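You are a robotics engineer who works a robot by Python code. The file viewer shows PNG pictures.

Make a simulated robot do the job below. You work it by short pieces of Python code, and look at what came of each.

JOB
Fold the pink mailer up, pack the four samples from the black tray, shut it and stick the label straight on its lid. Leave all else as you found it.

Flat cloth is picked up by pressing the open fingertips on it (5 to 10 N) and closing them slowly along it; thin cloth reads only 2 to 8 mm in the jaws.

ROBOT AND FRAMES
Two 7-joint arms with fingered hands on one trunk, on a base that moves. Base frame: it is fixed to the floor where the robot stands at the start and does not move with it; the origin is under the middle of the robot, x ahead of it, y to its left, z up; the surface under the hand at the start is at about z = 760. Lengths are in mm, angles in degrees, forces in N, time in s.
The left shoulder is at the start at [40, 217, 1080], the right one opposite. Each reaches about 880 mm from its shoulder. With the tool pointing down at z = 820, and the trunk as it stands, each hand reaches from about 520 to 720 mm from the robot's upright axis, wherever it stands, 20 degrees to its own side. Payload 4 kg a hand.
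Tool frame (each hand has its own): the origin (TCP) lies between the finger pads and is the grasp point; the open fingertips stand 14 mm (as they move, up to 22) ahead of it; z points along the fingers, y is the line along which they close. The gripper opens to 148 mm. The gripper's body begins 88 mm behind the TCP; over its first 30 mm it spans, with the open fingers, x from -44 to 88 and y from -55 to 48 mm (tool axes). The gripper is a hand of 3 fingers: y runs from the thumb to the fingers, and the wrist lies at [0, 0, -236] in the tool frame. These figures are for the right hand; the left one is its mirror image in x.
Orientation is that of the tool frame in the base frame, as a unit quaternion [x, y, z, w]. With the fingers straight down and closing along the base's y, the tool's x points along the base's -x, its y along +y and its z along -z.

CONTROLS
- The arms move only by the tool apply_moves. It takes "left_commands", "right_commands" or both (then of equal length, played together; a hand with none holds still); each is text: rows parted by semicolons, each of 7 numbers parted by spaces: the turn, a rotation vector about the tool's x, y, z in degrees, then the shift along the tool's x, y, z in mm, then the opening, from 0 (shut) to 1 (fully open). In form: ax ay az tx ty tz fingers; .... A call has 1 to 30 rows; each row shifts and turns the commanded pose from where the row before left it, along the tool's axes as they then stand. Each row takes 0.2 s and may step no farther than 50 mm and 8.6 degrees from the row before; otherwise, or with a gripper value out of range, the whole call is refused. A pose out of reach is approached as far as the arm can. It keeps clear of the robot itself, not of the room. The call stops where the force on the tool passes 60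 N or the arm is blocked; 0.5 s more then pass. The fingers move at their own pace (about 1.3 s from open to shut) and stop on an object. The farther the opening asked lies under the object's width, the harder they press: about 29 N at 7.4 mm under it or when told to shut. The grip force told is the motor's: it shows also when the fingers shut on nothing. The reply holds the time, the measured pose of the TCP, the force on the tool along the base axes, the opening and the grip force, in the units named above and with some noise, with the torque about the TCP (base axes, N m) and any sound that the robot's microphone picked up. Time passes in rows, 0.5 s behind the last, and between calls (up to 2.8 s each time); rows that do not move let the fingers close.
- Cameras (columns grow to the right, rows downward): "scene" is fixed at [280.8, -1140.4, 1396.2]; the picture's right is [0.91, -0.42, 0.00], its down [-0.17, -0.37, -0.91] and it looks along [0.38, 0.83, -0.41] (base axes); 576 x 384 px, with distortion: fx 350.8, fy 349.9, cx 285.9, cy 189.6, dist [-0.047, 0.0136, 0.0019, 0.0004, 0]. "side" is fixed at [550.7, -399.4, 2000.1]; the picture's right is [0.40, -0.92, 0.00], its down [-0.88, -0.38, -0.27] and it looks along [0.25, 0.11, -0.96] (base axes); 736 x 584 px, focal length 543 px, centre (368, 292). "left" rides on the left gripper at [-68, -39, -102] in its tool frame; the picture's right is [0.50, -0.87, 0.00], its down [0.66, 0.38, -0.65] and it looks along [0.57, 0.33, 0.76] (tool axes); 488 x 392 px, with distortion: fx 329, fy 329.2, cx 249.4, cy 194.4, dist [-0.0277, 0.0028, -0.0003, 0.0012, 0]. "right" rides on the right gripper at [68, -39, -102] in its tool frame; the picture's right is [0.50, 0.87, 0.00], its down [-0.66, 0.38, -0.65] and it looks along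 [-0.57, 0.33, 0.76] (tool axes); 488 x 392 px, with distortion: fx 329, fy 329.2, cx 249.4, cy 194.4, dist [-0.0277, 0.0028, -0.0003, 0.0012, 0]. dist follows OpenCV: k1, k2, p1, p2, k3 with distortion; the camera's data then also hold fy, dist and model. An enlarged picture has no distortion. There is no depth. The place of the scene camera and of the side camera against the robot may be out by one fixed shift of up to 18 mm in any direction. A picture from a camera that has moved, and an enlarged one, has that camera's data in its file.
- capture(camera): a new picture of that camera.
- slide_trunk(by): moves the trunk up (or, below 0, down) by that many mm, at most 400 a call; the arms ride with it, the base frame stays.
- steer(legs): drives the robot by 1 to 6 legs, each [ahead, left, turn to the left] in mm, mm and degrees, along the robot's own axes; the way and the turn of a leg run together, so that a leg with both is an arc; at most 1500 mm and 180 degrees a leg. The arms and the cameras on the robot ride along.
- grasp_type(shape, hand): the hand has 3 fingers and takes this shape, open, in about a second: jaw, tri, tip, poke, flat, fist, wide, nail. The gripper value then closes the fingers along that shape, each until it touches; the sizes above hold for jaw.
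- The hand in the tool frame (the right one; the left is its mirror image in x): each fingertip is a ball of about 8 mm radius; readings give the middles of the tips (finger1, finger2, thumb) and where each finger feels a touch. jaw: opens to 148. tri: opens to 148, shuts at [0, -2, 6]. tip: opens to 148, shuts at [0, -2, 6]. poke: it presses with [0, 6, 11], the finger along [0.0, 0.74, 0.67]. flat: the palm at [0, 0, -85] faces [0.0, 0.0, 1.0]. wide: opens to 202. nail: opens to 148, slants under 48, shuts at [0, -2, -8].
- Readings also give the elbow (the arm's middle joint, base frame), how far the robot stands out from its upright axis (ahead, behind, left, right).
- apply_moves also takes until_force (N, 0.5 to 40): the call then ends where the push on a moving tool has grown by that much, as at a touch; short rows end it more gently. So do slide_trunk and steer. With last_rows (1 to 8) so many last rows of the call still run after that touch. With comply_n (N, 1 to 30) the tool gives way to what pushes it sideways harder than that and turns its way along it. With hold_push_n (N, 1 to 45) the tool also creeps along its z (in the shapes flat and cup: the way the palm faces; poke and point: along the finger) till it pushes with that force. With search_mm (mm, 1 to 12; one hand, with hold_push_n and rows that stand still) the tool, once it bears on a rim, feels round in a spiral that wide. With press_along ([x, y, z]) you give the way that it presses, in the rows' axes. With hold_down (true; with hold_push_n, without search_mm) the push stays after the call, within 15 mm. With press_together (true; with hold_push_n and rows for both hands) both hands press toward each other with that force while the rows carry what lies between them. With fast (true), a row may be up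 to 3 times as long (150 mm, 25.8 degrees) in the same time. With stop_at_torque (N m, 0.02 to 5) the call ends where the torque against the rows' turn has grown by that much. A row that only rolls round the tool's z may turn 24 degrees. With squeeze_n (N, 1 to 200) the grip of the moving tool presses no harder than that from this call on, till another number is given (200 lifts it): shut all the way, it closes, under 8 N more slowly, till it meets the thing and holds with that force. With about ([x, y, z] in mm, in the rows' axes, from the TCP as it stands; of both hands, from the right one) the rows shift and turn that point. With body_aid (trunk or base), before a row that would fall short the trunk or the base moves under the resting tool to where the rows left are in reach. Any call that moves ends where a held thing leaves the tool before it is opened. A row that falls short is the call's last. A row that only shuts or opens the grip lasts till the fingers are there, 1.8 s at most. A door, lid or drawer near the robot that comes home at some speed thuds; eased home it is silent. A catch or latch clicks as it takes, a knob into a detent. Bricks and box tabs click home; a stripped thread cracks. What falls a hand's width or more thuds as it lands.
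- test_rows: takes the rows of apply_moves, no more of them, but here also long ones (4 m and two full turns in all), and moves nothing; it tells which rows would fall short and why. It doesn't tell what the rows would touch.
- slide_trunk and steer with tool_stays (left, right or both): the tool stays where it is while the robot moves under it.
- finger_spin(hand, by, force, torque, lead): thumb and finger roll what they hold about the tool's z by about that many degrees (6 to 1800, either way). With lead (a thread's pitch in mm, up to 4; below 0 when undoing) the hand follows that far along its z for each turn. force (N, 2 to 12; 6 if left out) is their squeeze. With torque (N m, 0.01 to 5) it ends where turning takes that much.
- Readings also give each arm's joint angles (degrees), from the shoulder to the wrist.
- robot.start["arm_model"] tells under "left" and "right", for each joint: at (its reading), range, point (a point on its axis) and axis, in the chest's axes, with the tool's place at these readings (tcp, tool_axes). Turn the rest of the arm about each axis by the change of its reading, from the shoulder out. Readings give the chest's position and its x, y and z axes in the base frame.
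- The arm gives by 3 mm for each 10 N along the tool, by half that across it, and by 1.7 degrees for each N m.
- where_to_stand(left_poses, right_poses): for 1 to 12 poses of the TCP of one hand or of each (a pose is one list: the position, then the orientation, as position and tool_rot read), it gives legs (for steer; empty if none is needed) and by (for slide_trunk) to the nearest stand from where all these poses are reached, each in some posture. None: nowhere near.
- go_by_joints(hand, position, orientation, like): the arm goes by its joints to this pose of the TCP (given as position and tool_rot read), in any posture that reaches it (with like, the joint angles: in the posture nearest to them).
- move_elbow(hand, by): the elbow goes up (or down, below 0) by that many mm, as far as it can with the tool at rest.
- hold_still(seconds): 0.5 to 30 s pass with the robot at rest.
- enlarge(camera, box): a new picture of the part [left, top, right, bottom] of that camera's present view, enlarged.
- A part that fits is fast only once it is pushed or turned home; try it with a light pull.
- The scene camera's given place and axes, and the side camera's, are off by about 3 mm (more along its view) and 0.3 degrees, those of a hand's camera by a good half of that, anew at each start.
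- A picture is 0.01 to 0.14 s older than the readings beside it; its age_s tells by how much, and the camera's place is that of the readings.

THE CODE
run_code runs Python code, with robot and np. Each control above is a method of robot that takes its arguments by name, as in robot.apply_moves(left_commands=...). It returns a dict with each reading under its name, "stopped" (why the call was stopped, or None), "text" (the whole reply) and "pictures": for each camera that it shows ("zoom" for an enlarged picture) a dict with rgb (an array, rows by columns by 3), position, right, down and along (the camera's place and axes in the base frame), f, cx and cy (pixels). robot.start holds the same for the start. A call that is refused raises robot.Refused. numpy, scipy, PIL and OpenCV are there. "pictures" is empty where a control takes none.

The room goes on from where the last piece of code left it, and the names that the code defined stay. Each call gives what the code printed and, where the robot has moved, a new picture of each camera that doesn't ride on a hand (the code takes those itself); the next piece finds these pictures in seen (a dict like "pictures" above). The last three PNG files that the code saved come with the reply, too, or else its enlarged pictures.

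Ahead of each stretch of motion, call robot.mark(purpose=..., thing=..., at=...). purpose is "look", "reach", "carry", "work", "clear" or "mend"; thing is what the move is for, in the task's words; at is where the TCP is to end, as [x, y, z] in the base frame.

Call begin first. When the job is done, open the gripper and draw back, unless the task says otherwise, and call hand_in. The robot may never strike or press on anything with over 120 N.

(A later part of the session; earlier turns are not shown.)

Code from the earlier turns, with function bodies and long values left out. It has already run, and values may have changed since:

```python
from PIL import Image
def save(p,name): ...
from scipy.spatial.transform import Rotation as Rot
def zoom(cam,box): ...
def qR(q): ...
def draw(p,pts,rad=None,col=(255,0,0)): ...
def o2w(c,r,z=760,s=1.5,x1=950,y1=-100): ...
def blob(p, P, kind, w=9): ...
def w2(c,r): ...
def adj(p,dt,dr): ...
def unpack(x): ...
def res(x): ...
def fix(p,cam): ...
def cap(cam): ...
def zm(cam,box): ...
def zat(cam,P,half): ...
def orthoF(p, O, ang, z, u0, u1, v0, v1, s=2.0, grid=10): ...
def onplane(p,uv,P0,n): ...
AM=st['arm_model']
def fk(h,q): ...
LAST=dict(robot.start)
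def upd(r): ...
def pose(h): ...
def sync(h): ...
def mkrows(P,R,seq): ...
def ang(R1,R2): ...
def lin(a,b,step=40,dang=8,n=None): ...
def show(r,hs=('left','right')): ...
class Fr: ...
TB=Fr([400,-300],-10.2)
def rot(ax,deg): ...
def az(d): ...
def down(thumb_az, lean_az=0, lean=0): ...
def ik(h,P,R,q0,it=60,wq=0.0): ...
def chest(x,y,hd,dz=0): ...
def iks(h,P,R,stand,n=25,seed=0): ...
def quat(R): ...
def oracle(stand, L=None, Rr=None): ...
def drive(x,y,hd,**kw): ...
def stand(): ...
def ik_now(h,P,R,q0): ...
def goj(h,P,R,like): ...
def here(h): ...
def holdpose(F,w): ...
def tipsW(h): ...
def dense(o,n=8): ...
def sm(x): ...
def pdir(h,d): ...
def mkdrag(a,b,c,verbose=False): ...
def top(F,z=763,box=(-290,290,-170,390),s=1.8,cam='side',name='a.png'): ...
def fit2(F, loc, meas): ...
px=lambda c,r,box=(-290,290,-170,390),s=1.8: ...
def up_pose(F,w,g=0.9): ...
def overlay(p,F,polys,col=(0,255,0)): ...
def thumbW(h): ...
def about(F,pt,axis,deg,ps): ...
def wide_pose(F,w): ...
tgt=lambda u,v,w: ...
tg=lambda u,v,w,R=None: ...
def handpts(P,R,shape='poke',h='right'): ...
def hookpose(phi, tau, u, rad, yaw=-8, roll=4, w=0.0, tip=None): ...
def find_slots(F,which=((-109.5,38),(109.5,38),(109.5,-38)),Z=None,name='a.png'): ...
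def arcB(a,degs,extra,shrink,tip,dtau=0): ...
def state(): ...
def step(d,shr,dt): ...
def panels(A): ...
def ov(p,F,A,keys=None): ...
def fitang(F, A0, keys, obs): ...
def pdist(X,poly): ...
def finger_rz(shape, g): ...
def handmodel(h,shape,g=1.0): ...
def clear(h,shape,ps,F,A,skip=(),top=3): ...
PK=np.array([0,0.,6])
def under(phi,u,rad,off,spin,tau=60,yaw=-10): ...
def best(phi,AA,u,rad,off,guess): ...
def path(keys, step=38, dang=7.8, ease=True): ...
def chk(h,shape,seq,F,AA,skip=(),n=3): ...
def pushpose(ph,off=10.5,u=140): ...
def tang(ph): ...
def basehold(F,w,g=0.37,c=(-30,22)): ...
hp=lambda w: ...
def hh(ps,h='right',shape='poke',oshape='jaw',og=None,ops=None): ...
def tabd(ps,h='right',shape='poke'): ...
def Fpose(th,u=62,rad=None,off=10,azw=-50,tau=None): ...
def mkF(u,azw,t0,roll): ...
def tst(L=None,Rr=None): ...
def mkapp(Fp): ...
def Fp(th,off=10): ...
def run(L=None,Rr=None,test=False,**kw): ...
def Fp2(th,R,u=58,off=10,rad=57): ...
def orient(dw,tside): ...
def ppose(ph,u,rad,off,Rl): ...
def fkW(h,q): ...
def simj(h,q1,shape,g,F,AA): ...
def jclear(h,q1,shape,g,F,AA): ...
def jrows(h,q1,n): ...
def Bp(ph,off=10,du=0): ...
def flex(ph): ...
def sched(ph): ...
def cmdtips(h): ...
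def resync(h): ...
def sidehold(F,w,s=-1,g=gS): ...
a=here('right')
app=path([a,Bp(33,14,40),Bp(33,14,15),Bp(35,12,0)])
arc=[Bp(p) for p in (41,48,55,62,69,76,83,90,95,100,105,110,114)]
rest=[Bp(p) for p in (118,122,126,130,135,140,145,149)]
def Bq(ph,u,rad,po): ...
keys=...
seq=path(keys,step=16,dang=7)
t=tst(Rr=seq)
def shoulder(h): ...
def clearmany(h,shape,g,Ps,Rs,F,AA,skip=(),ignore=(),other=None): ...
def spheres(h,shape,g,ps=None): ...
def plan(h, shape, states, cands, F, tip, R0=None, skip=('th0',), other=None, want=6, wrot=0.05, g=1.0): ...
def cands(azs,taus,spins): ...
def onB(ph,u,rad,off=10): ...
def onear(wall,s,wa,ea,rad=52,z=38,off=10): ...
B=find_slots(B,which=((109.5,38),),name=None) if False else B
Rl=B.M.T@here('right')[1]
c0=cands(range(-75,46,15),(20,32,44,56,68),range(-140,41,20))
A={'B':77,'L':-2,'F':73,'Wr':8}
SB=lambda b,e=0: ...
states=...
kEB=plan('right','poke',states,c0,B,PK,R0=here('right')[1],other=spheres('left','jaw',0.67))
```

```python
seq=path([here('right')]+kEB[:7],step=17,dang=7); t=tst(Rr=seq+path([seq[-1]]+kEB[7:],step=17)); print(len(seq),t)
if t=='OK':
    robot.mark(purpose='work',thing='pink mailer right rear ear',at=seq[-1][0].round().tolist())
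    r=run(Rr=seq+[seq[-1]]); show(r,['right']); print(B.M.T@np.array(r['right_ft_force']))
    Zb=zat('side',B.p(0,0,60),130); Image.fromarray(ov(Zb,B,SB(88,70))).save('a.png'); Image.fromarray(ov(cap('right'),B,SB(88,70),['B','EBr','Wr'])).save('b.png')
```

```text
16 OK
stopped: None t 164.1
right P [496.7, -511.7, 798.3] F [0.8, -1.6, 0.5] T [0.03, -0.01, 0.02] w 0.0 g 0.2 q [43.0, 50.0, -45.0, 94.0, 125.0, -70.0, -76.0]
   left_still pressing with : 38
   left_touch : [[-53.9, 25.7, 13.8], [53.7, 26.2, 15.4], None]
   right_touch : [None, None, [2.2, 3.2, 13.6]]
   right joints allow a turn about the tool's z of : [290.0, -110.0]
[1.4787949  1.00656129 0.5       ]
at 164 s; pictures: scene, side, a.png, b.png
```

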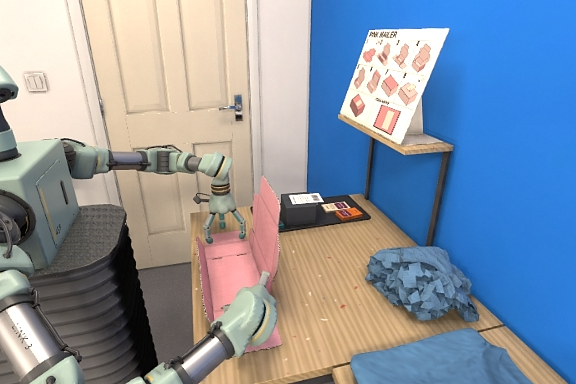

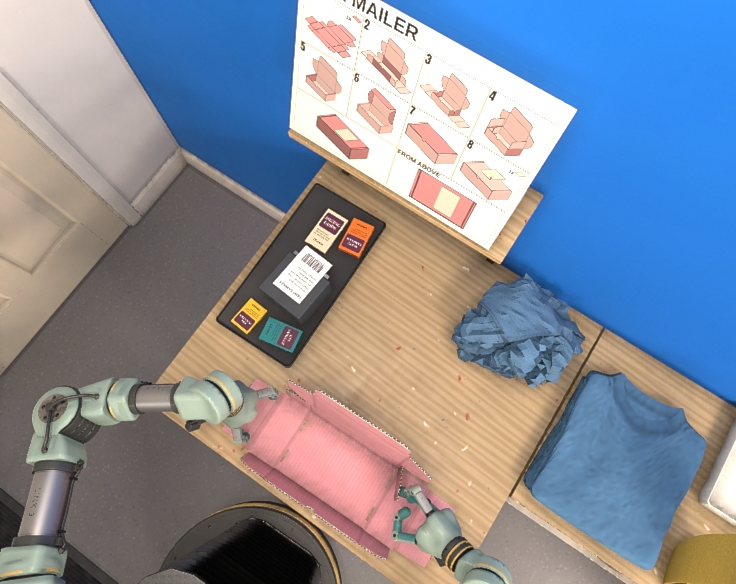

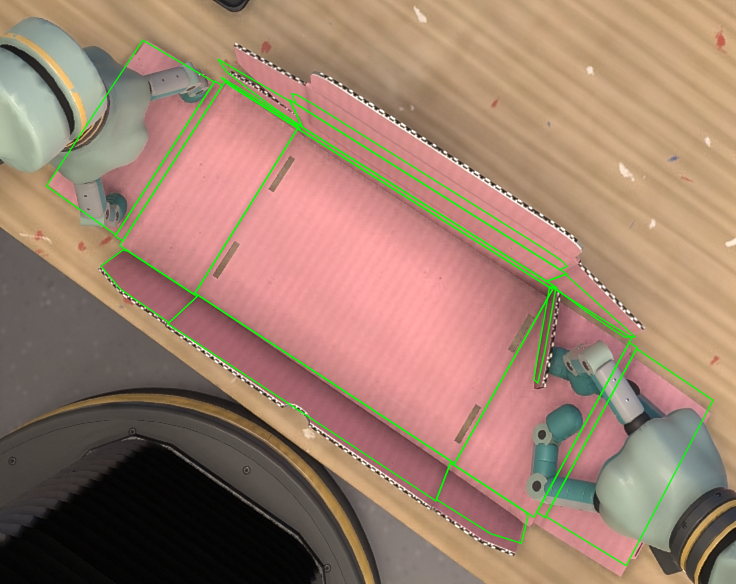

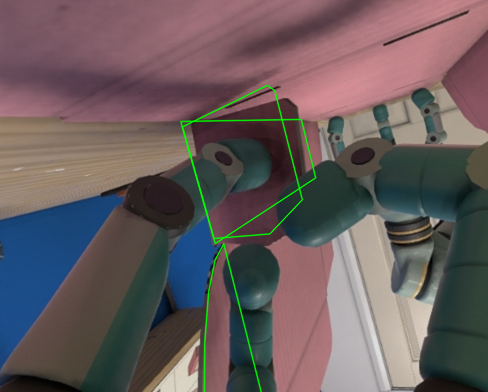

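```python
B=find_slots(B,name=None)
SE=lambda **k:{**A,**k}
st1=[(onear('B',1,b,e,rad=rd),SB(b,e)) for b,e,rd in ((82,95,52),(76,120,53),(71,140,54),(68,155,55))]
st2=[(onear('B',1,74,125,rad=53),SB(74,125)),(onear('B',1,77,85,rad=55),SB(77,85)),(np.array([160,0,45.]),SB(77,80)),(np.array([200,-55,45.]),SB(77,80)),(np.array([195,-100,38.]),SB(77,80)),(onear('F',1,73,-6,rad=53),SB(77,80))]
st3=[(onear('F',1,f,e,rad=rd),SE(F=f,EFr=e,EBr=80)) for f,e,rd in ((80,20,53),(82,45,53),(82,70,53),(78,95,53),(72,120,53),(67,140,54),(64,155,55))]
c1=cands(range(-60,61,15),(8,20,32,44,56,68),range(-100,61,20))
ks=plan('right','poke',st1+st2+st3,c1,B,PK,R0=here('right')[1],other=spheres('left','jaw',0.67))
s1=path([here('right')]+ks[:4],step=20,dang=7); s2=path(ks[3:10],step=30,dang=7.5); s3=path(ks[9:],step=20,dang=7.5)
print(len(s1),len(s2),len(s3),tst(Rr=s1+s2+s3))
```

```text
(-109.5, 38) size 5.5 30.5; (109.5, 38) size 18.0 45.0; (109.5, -38) size 5.75 30.25; fit [ 1.1 -3.2] -1.12 res [0.1 0.1]
[((-15, 56, -40), 20), ((-15, 56, -40), 16), ((-15, 56, -40), 11), ((-15, 56, -40), 6), ((-15, 56, -40), 15), ((-15, 56, -40), 20), ((-15, 56, -40), 15), ((-15, 56, -40), 25), ((-15, 56, -40), 27), ((-15, 56, -20), 6), ((-15, 56, -20), 8), ((-15, 56, -20), 15), ((-15, 56, -20), 19), ((-15, 44, -20), 8), ((0, 44, 0), 10), ((0, 44, 0), 8), ((0, 44, 0), 7)]
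5 11 10 OK
at 164 s; pictures: scene, side, 389_zoom.png
```

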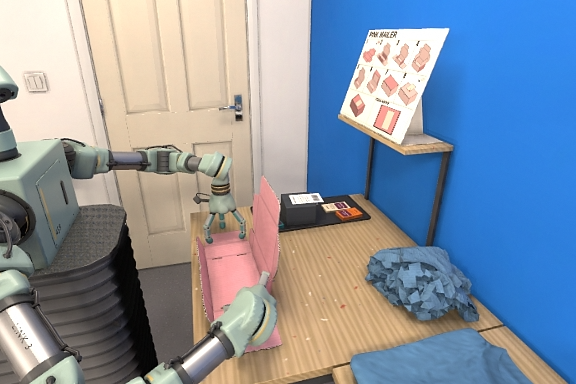

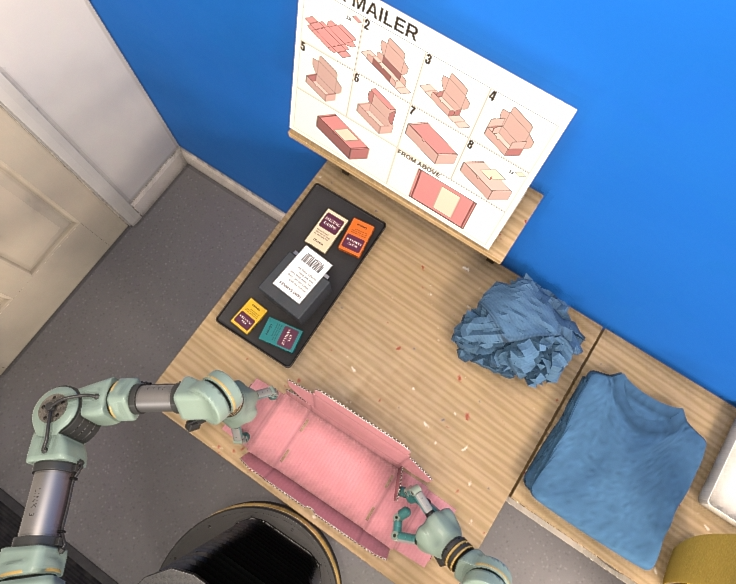

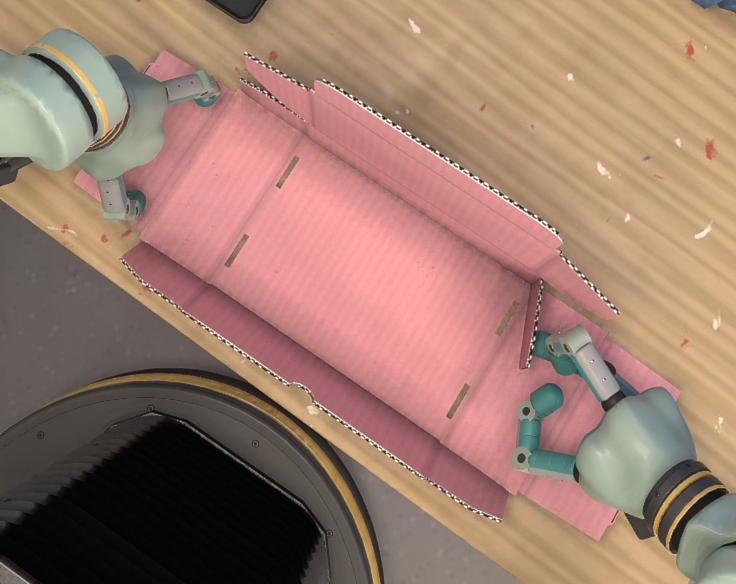

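```python
robot.mark(purpose='work',thing='pink mailer right rear ear',at=s1[-1][0].round().tolist())
r=run(Rr=s1); print(B.M.T@np.array(r['right_ft_force']),r.get('right_touch'))
Zb=zat('side',B.p(60,0,60),80); Image.fromarray(ov(Zb,B,SB(68,155),['B','EBr','base'])).save('a.png')
robot.mark(purpose='reach',thing='pink mailer right front ear',at=s2[-1][0].round().tolist())
r=run(Rr=s2); print(B.M.T@np.array(r['right_ft_force']),r.get('right_touch'),np.round(r['right_joint angles']))
B=find_slots(B,name=None)
Zb=zat('side',B.p(0,0,60),130); Image.fromarray(ov(Zb,B,SB(77,80))).save('b.png')
```

```text
[-0.50941135  0.02236244  0.        ] [None, None, [-4.6, 1.2, 14.4]]
[-0.3352781   0.85882978 -0.9       ] None [ 24.  70. -42. 120. 121. -50. -60.]
(-109.5, 38) size 5.0 30.25; (109.5, 38) size 5.5 30.25; (109.5, -38) size 5.5 30.25; fit [0.2 0.1] 0.07 res [0.2 0.4 0.5]
at 169 s; pictures: scene, side, a.png, b.png
```

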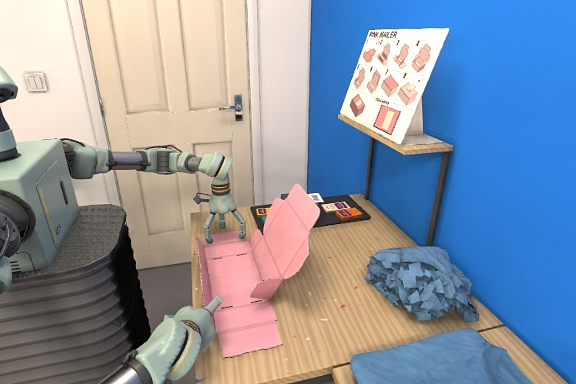

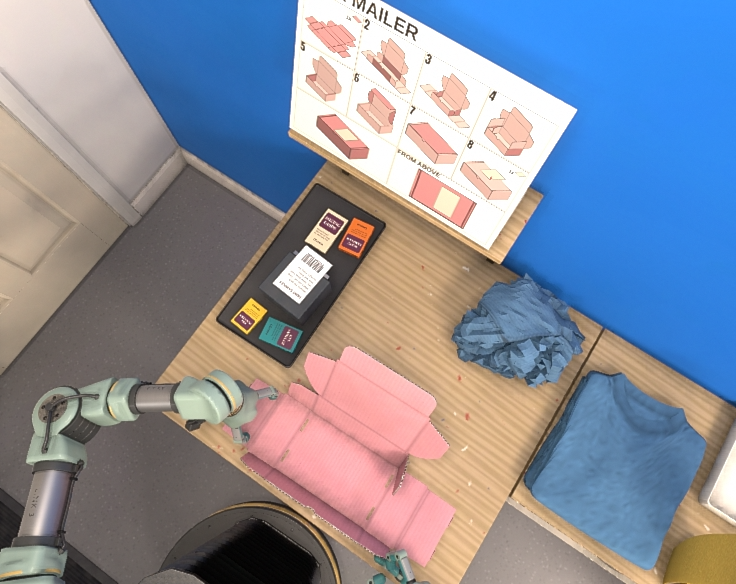

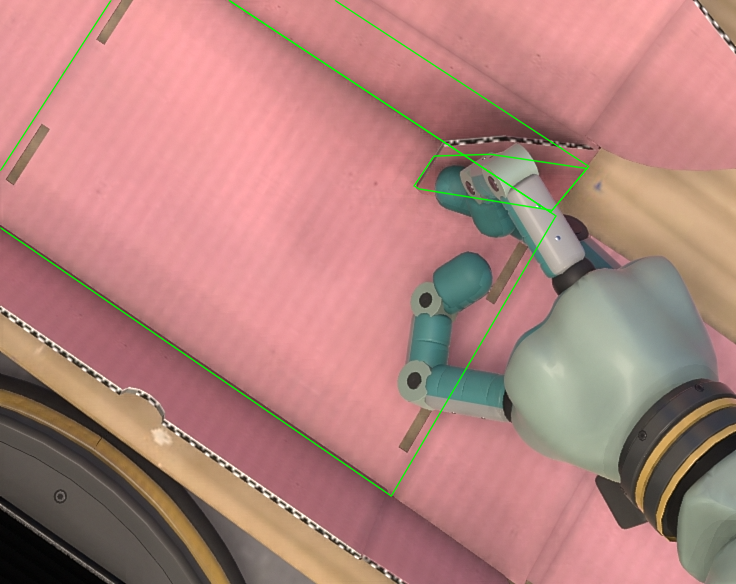

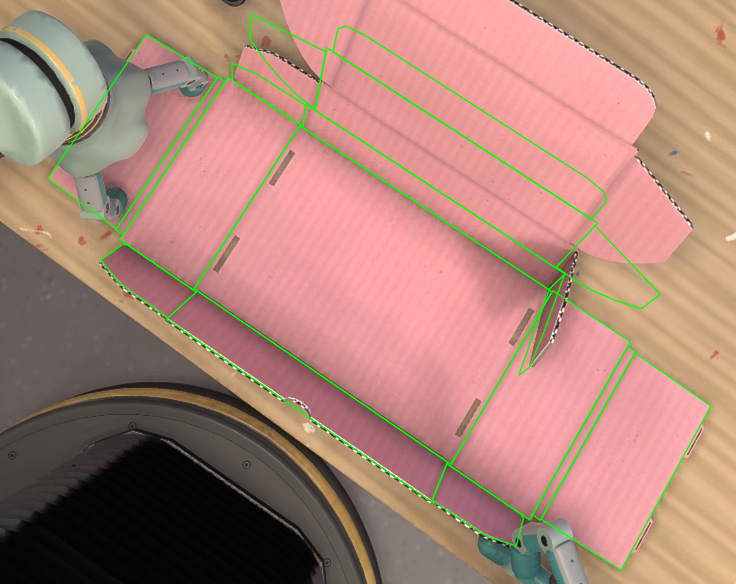

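```python
A={'B':60,'L':-3,'F':73,'Wr':6,'EBr':75}
def onF(th,u,rad=56,off=10): return np.array([u,-72,0.5])+rot('u',-th)@np.array([0,-rad,-off])
st=[(onF(66,115,50),SE(F=73)),(onF(76,80,55),SE(F=76))]+[(onF(t,70,rd),SE(F=t)) for t,rd in ((100,56),(125,56),(145,57),(160,58),(172,58))]
c2=cands(range(-45,16,15),(20,32,44,56),range(-60,41,20))
kF=plan('right','poke',st,c2,B,PK,R0=here('right')[1],other=spheres('left','jaw',0.67))
s1=path([here('right')]+kF[:6],step=20,dang=7); t=tst(Rr=s1+kF[6:]); print(len(s1),t)
if t=='OK':
    robot.mark(purpose='work',thing='pink mailer front wall',at=kF[-1][0].round().tolist())
    r=run(Rr=s1+[s1[-1]]*2); print(B.M.T@np.array(r['right_mean force']),r.get('right_touch'),B.inv(thumbW('right')).round(1),np.round(r['right_joint angles']))
    Zb=zat('side',B.p(0,-20,30),110); Image.fromarray(ov(Zb,B,SE(F=160),['F','EFr','EFl','base'])).save('a.png'); Image.fromarray(ov(cap('right'),B,SE(F=160),['F','EFr','base'])).save('b.png')
```

```text
[((-15, 20, 0), 4), ((-15, 32, 20), 4), ((-15, 32, 20), 9), ((-15, 32, 20), 11), ((-15, 32, 20), 11), ((-15, 32, 20), 10), ((-15, 32, 20), 9)]
15 OK
[ 3.6511704  -4.14389366  8.24      ] [None, None, [-5.7, 6.3, 13.1]] [ 69.  -18.4  35.2] [ 59.  44. -63. 114. 103. -84.  31.]
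at 173 s; pictures: scene, side, a.png, b.png
```

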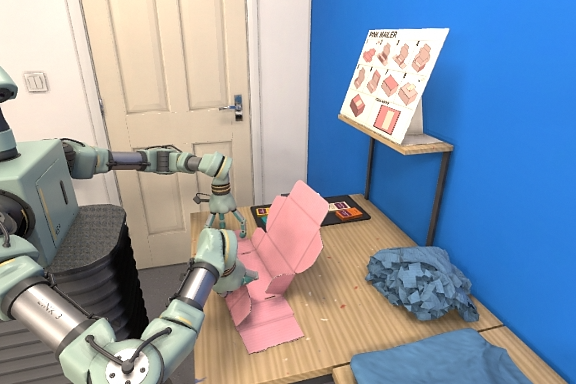

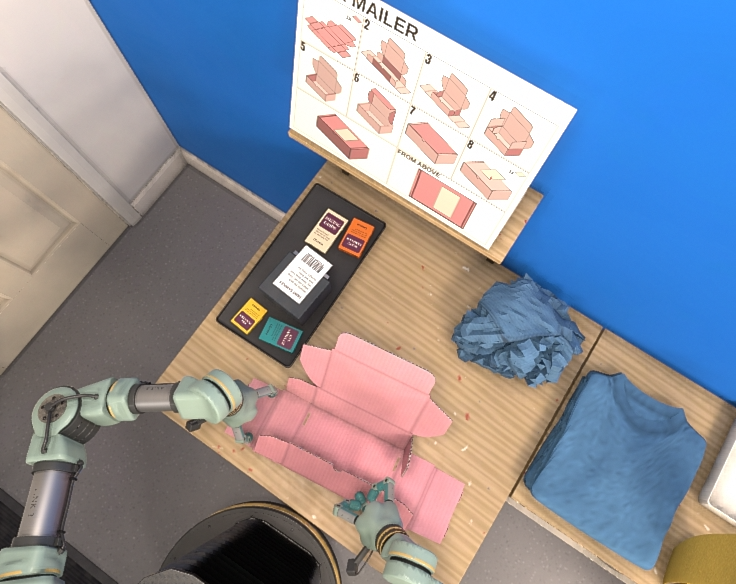

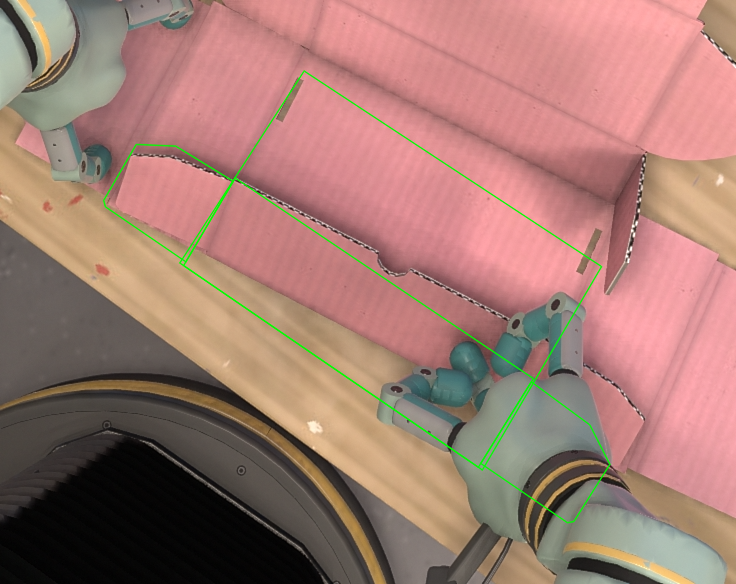

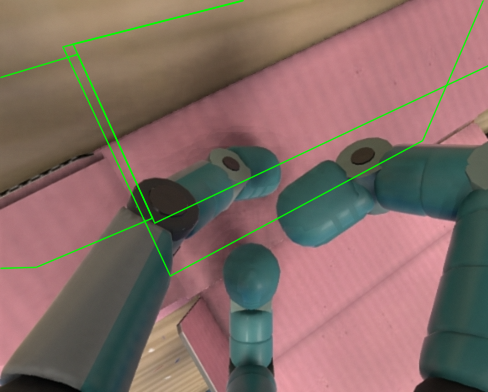

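```python
import inspect
s=cap('side'); c=cap('scene')
save(s,'side.png') if False else None
```

```text
at 173 s; pictures: none, as the robot has not moved
```

```python
Z=top(B,box=(-300,300,-200,400),s=1.8,name='a.png')
save(cap('side'),'b.png')
save(zat('scene',B.p(0,0,40),110),'c.png')
print(B.O,B.a, TB.inv(B.O))
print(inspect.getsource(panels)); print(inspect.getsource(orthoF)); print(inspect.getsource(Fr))
```

```text
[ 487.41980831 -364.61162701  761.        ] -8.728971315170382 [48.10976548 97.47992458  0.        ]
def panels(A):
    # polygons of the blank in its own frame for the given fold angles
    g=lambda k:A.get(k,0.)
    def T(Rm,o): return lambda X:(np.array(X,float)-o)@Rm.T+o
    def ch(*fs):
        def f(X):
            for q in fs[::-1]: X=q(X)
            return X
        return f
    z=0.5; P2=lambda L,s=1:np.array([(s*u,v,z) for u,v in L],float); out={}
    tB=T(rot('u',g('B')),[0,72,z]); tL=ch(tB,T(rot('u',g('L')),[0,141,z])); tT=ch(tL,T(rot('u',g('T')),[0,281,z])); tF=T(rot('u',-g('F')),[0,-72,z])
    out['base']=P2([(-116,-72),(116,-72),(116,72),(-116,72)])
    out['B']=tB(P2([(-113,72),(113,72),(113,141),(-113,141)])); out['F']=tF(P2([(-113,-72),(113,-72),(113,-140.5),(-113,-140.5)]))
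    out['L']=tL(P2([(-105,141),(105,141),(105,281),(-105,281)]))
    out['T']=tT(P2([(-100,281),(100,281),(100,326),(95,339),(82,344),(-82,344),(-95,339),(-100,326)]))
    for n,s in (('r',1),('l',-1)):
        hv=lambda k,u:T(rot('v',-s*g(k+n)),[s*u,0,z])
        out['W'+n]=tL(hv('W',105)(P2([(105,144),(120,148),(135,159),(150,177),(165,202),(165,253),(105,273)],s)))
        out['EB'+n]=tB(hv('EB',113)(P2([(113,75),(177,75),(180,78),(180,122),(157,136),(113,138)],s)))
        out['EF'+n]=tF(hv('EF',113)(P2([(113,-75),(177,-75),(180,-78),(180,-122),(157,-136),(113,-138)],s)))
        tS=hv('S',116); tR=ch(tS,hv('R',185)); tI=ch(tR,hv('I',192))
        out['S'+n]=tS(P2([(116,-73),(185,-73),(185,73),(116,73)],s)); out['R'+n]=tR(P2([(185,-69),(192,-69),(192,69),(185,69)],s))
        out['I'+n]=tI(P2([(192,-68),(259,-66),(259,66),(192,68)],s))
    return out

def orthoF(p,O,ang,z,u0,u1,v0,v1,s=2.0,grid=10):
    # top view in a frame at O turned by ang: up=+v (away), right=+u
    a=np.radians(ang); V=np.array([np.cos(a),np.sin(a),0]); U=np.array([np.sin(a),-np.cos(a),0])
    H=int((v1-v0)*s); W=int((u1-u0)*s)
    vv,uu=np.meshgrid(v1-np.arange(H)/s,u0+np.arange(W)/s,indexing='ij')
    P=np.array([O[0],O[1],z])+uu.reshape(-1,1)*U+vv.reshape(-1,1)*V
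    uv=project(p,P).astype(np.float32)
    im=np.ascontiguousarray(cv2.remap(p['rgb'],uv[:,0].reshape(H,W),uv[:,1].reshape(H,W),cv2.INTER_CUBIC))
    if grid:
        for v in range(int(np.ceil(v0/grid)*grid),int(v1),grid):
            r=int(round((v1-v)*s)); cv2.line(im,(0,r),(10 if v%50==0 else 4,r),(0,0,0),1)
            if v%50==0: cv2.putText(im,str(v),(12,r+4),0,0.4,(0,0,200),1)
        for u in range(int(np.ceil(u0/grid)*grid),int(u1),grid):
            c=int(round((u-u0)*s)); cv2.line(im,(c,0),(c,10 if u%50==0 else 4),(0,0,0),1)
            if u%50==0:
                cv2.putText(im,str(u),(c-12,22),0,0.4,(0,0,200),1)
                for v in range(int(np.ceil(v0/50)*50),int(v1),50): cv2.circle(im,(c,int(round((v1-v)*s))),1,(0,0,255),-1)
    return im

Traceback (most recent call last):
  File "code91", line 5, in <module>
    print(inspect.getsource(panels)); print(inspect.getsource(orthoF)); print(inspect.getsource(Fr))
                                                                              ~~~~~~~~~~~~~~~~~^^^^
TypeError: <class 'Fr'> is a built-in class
at 173 s; pictures: a.png, b.png, c.png
```

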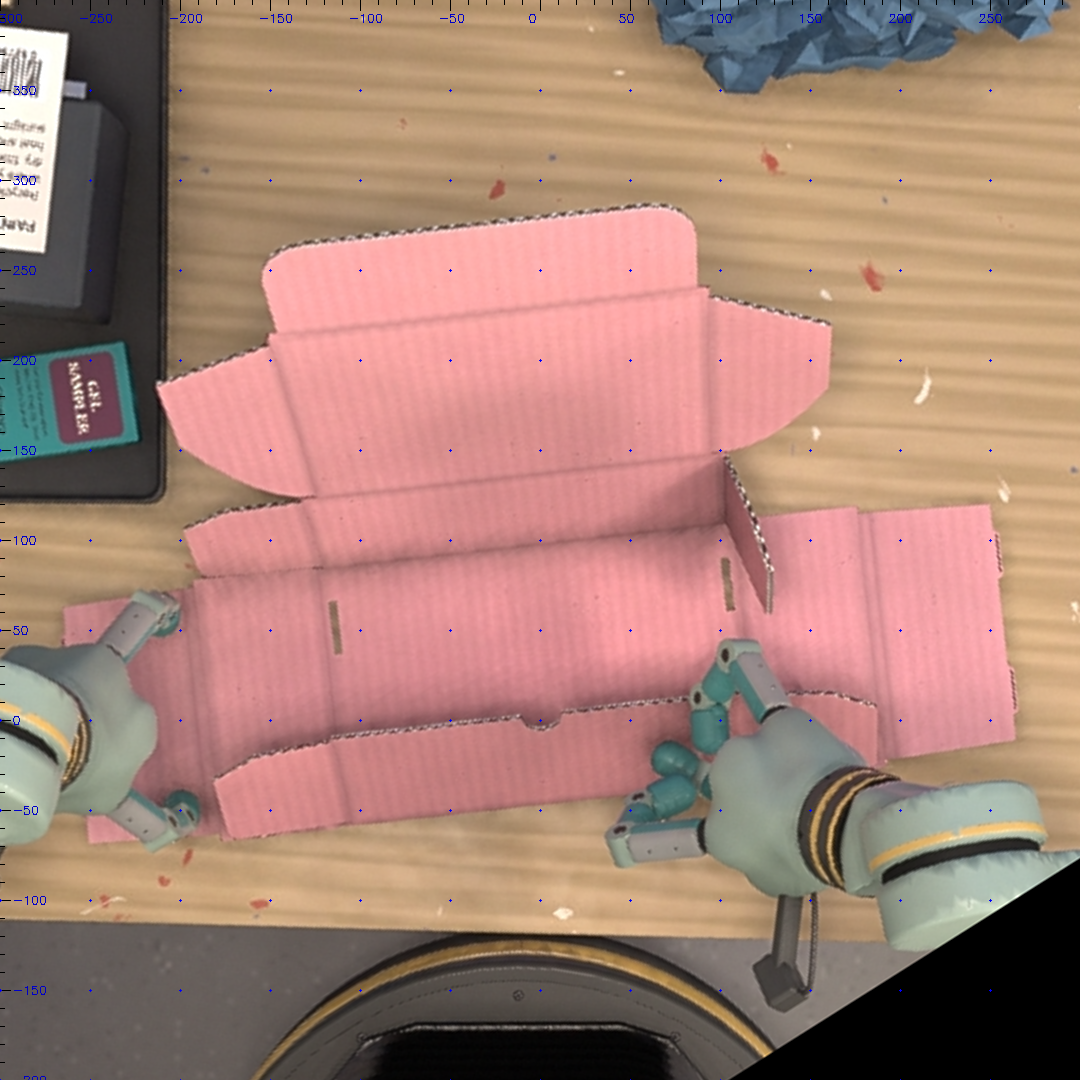

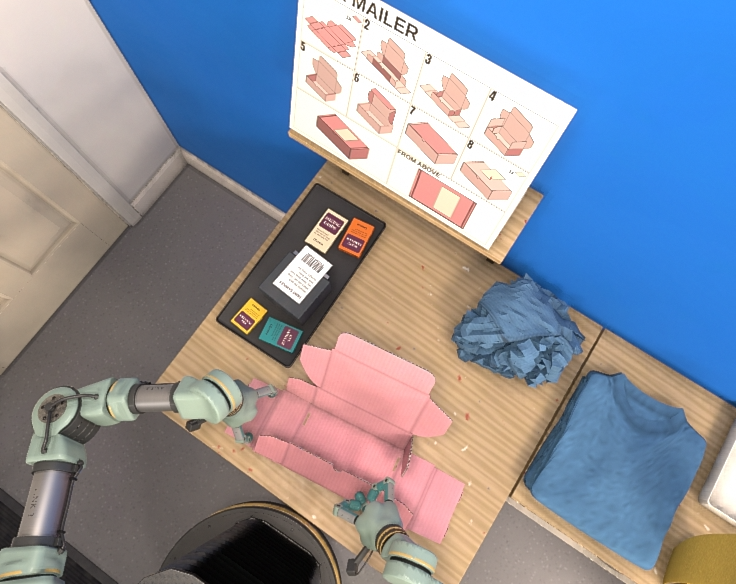

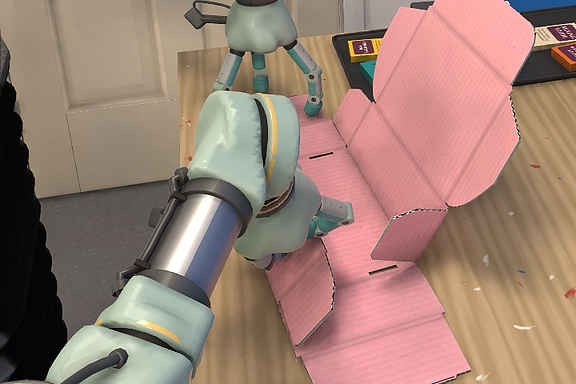

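```python
B_old=B
B1=fit2(B,[(-109.5,38),(109.5,38)],[(-113.9,51.7),(104.4,75)])
B=find_slots(B1,which=((-109.5,38),(109.5,38)),name='a.png')
print(B.O,B.a,TB.inv(B.O),B.a-TB.a)
print('right tips',[B.inv(t).round(1) for t in tipsW('right')]); print('left tips',[B.inv(t).round(1) for t in tipsW('left')])
A2={**A,'F':135}
p=zat('scene',B.p(0,0,40),70); Image.fromarray(ov(p,B,A2)).save('b.png')
p=zat('side',B.p(0,40,40),160); Image.fromarray(ov(p,B,A2)).save('c.png')
show(LAST)
```

```text
fit [-0.7 25.6] 6.09 res [0.3 0.3]
(-109.5, 38) size 5.25 29.75; (109.5, 38) size 5.5 30.75; fit [0.3 0.4] 0.41 res [0.2 0.2]
[ 513.2243057  -368.12855794  761.        ] -2.230095483328602 [ 47.00153073 123.49939237   0.        ] 7.969904516671397
right tips [array([ 69.2, -70.4,  71.6]), array([ 90.2, -43.6,  65.7]), array([ 63.9, -52. ,  35.2])]
left tips [array([-204.5,  -50.7,   11.2]), array([-204.6,   50.5,   11.8]), array([-290.8,    6.8,    7.6])]
stopped: None t 172.7
left P [524.2, -133.6, 777.3] F [1.4, 3.8, 36.4] T [-1.02, 0.43, 0.21] w 100.7 g 0.1 q [68.0, 40.0, -69.0, 101.0, 116.0, -120.0, 9.0]
right P [454.8, -434.6, 796.9] F [-4.0, -3.2, 10.3] T [0.06, -0.07, 0.05] w 0.0 g 0.0 q [59.0, 44.0, -63.0, 114.0, 103.0, -84.0, 31.0]
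   arm_model : {'left': {'at': [105.94, 5.72, -97.35, 92.8, -105.64, 100.76, -35.88], 'range': [[-66.0, 170.0], [-23.0, 147.0], [-147.0, 147.0], [2.0, 144.0], [-164.0, 164.0], [-164.0, 164.0], [-172.0, 172.0]], 'point': [[35.8, 148.4, 0.7], [35.8, 218.5, 0.6], [140.5, 229.5, 30.9], [388.8, 225.4, 98.9], [425.1, 138.9, 97.5], [440.9, -48.2, 77.3], [441.3, -48.4, 22.3]], 'axis': [[0.0, -1.0, 0.0018], [-0.2784, 0.0017, 0.9605], [-0.9557, -0.1002, -0.2768], [0.2638, 0.1256, -0.9564], [-0.0837, 0.9907, 0.107], [0.6978, 0.5094, 0.5035], [-0.0067, 0.0027, 1.0]], 'slides': [False, False, False, False, False, False, False], 'tcp': [442.5, -48.9, -158.4], 'tool_axes': [[-1.0, -0.0008, -0.0067], [-0.0008, 1.0, -0.0027], [0.0067, -0.0027, -1.0]]}, 'right': {'at': [-11.94, 133.17, 4.73, 121.13, 144.37, -72.61, -40.98], 'range': [[-66.0, 170.0], [-23.0, 147.0], [-147.0, 147.0], [2.0, 144.0], [-164.0, 164.0], [-164.0, 164.0], [-172.0, 172.0]], 'point': [[35.8, -144.5, 1.2], [35.8, -214.6, 1.4], [51.0, -294.4, 74.9], [116.2, -478.9, 242.2], [204.0, -459.0, 215.4], [350.1, -378.8, 126.7], [350.5, -378.9, 71.7]], 'axis': [[0.0, -1.0, 0.0018], [-0.9792, 0.0004, 0.203], [0.1389, -0.7281, 0.6712], [0.0669, 0.6831, 0.7272], [0.7739, 0.4245, -0.4699], [0.6576, -0.5682, -0.4946], [0.0067, -0.0021, -1.0]], 'slides': [False, False, False, False, False, False, False], 'tcp': [351.7, -379.3, -109.0], 'tool_axes': [[-1.0, -0.001, -0.0067], [-0.001, 1.0, -0.0021], [0.0067, -0.0021, -1.0]]}}
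   right joints allow a turn about the tool's z of : [140.0, -210.0]
   left joints allow a turn about the tool's z of : [200.0, -170.0]
   left_touch : [[-53.1, 32.1, 14.8], [53.6, 26.9, 14.7], None]
   stopped in row 6 (left hand) : the force on the tool changed by as much as was asked; the commanded pose now lies on the row's line, as far along as the tool got
   left_still pressing with : 38
   stopped in row 5 (left hand) : the force on the tool changed by as much as was asked; the commanded pose now lies on the row's line, as far along as the tool got
   right_touch : [None, None, [-5.7, 6.3, 13.1]]
   stopped in row 7 (right hand) : the force on the tool changed by as much as was asked; the commanded pose now lies on the row's line, as far along as the tool got
   stopped in row 8 (right hand) : the force on the tool changed by as much as was asked; the commanded pose now lies on the row's line, as far along as the tool got
   left_mean force : [0.41, 3.71, 35.49]
   right_mean force : [-4.65, -2.98, 8.24]
   stopped in row 5 (right hand) : the force on the tool changed by as much as was asked; the commanded pose now lies on the row's line, as far along as the tool got
   stopped in row 6 (right hand) : the force on the tool changed by as much as was asked; the commanded pose now lies on the row's line, as far along as the tool got
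   stopped in row 4 (right hand) : the force on the tool changed by as much as was asked; the commanded pose now lies on the row's line, as far along as the tool got
   right_still pressing with : 10.5
   right hand out of reach, approached as far as the arm can : row 7 (row 7: joint 3, 5 at its end (1 is at the shoulder); short by 27.0 mm and 3.0 degrees)
at 173 s; pictures: a.png, b.png, c.png
```

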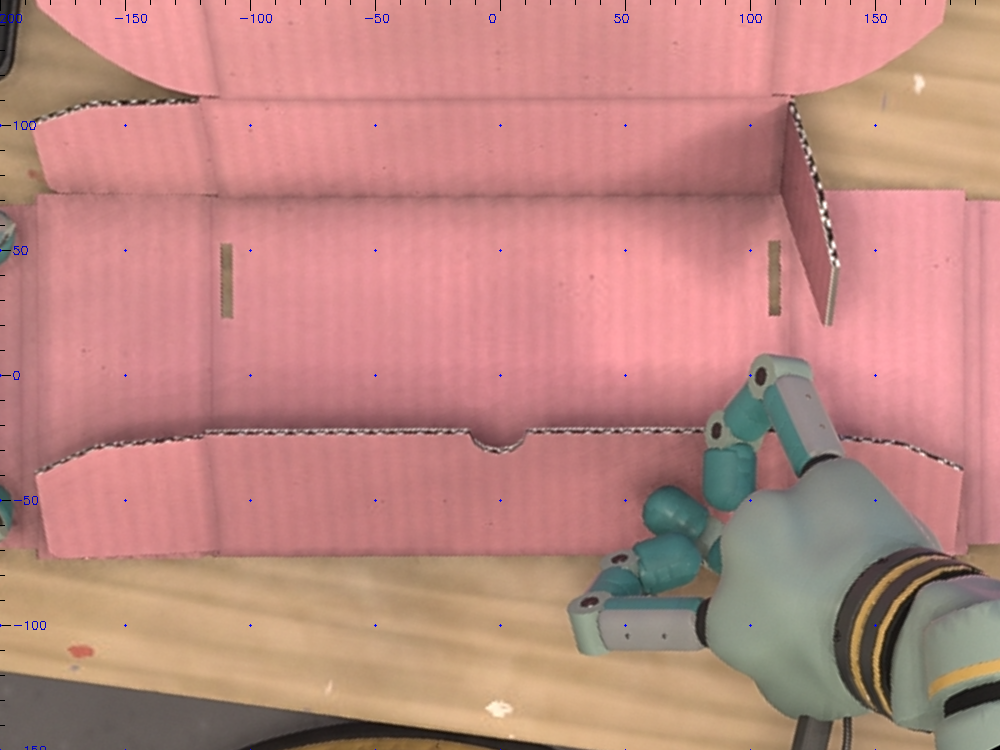

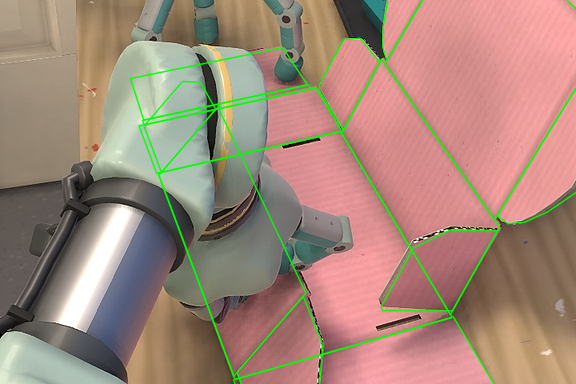

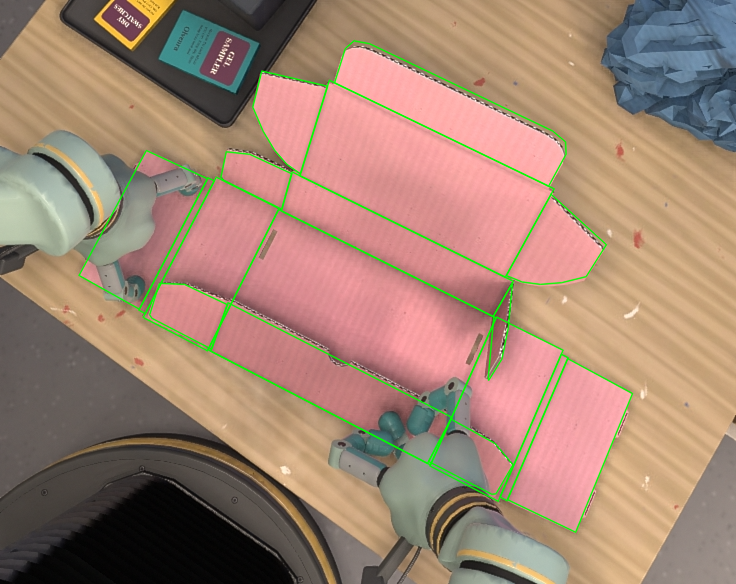

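```python
P,R=pose('right'); print('z axis in B',(B.M.T@R[:,2]).round(2),'y',(B.M.T@R[:,1]).round(2))
def Ftip(u,a,r,off=10): a=np.radians(180-a); return np.array([u,-72+r*np.cos(a)-off*np.sin(a),0.5+r*np.sin(a)+off*np.cos(a)])
print(B.inv(P+R@np.array(PK)))
stF=[(118,62),(135,62),(150,59),(165,55),(174,52)]
keys=[(B.p(Ftip(60,a,r))-R@np.array(PK),R,1.0) for a,r in stF]
for k,(a,r) in zip(keys,stF): print(a,clear('right','poke',k,B,{**A,'F':a},skip=('th0',),top=3))
print(resync('right'))
print(tst(Rr=path([here('right')]+keys,8,4)))
```

```text
z axis in B [-0.5   0.19 -0.85] y [-0.62  0.61  0.5 ]
[ 65.71939905 -54.65723562  30.81497541]
118 [(12.1, 'th1.0', 'F'), (19.7, 'f20.0', 'F'), (20.7, 'f20.5', 'F')]
135 [(12.6, 'th1.0', 'F'), (23.2, 'f20.0', 'F'), (23.2, 'th1.5', 'F')]
150 [(11.9, 'th1.0', 'F'), (22.3, 'th1.5', 'F'), (24.6, 'f22.0', 'EBr')]
165 [(10.2, 'th1.0', 'F'), (16.4, 'th0.0', 'table'), (18.9, 'f22.0', 'EBr')]
174 [(7.9, 'th0.0', 'table'), (8.9, 'th1.0', 'F'), (11.3, 'th0.5', 'table')]
[-1.7  0.4 -6.8]
OK
at 173 s; pictures: scene, side
```

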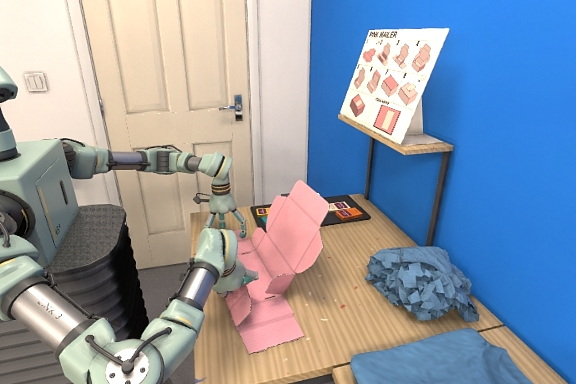

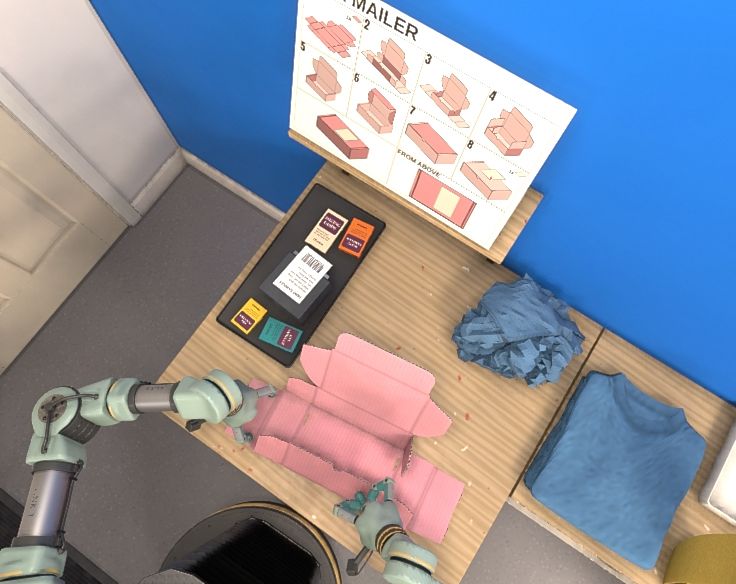

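```python
robot.mark(purpose='work',thing='front wall of the pink mailer',at=keys[-1][0].round().tolist())
r=run(Rr=path([here('right')]+keys[:3],10,4)+[keys[2]]*2)
show(r)
print('tip',B.inv(tipsW('right')[2]).round(1))
Bn=find_slots(B,which=((-109.5,38),(109.5,38)),name='a.png')
p=zat('scene',B.p(0,0,40),70); Image.fromarray(ov(p,Bn,{**A,'F':150},['F','EFr','EFl','base'])).save('b.png')
```

```text
stopped: None t 175.4
left P [523.2, -137.7, 776.6] F [1.9, -3.3, 35.1] T [-1.03, 0.36, 0.73] w 101.2 g 0.1 q [68.0, 40.0, -69.0, 101.0, 116.0, -120.0, 11.0]
right P [482.9, -431.5, 809.2] F [-5.0, -0.4, 4.4] T [0.03, -0.01, 0.02] w 0.0 g 0.1 q [63.0, 41.0, -64.0, 108.0, 106.0, -86.0, 29.0]
   left_mean force : [2.81, -2.58, 36.25]
   left_still pressing with : 38
   left_touch : [[-54.2, 26.3, 14.6], [55.0, 28.0, 14.8], [-1.4, -62.3, 14.1]]
   right_mean force : [-5.43, -1.56, 4.18]
   right_touch : [None, None, [-4.7, 6.2, 12.4]]
   right joints allow a turn about the tool's z of : [150.0, -210.0]
tip [ 59.8 -24.   47.4]
(-109.5, 38) size 6.75 30.0; (109.5, 38) size 16.5 27.75; fit [-3.8  7.9] 1.34 res [0.6 0.6]
at 175 s; pictures: scene, side, a.png, b.png
```

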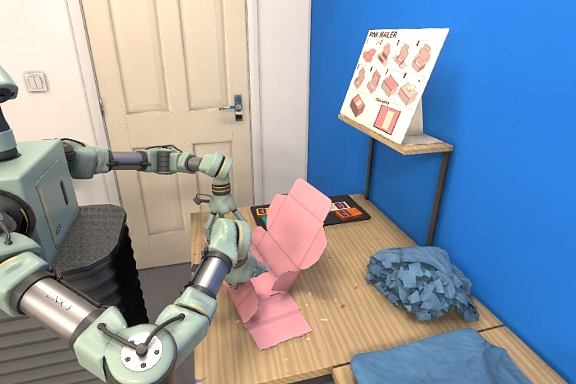

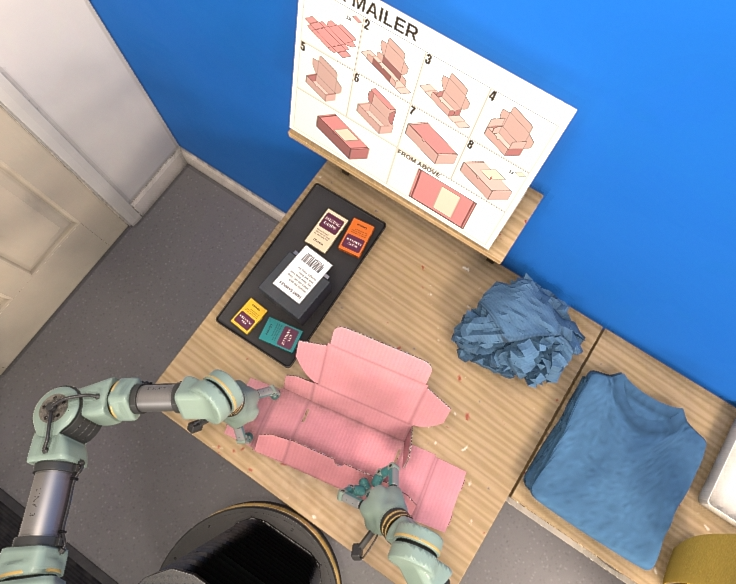

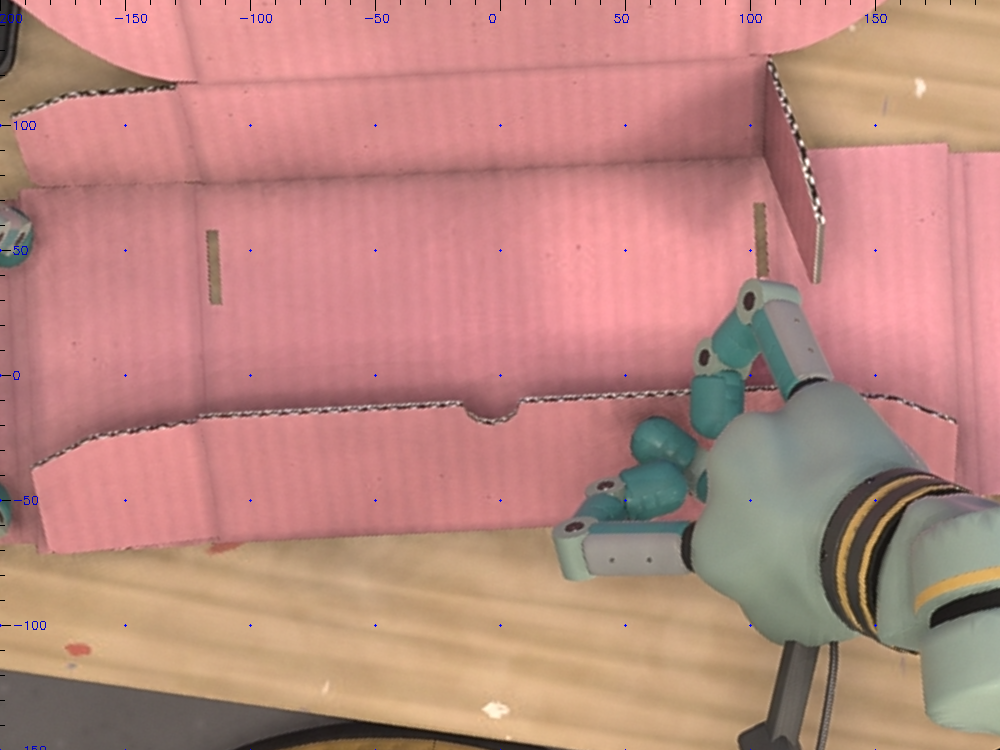

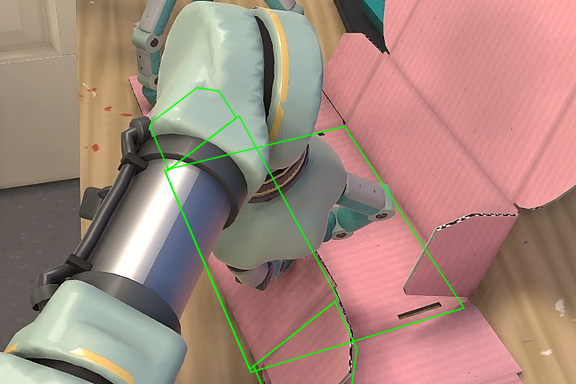

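```python
B1=fit2(B,[(-109.5,38),(109.5,38)],[(-115,43),(104.3,54)])
B=find_slots(B1,which=((-109.5,38),(109.5,38)),name='a.png')
print(B.O,B.a,TB.inv(B.O),B.a-TB.a)
for g in (0.5,0.7,0.85,1): print(g,np.round(finger_rz('wide',g),1).tolist())
for g in (0,0.25,0.5,1): print(g,np.round(finger_rz('jaw',g),1).tolist())
```

```text
fit [-3.4 10.5] 2.87 res [0.3 0.3]
(-109.5, 38) size 5.25 30.5; (109.5, 38) size 18.0 39.25; fit [0.1 0.2] 0.0 res [0.]
[ 524.11531225 -365.14466083  761.        ] 0.6414311995310022 [ 42.13616123 133.68987055   0.        ] 10.841431199531002
0.5 [[109, -12], [93, -29], [71, -53], [35, -92]]
0.7 [[109, -12], [93, -29], [71, -53], [35, -92]]
0.85 [[109, -12], [93, -29], [71, -53], [35, -92]]
1 [[109, -12], [93, -29], [71, -53], [35, -92]]
0 [[8.0, 6.0], [21.2, -12.8], [40.9, -39.3], [35.0, -92.0]]
0.25 [[26.5, 6.0], [38.0, -13.9], [54.3, -42.6], [35.0, -92.0]]
0.5 [[45.0, 6.0], [54.7, -14.8], [62.8, -46.9], [35.0, -92.0]]
1 [[82.0, 6.0], [75.7, -16.1], [60.0, -45.2], [35.0, -92.0]]
at 175 s; pictures: a.png
```

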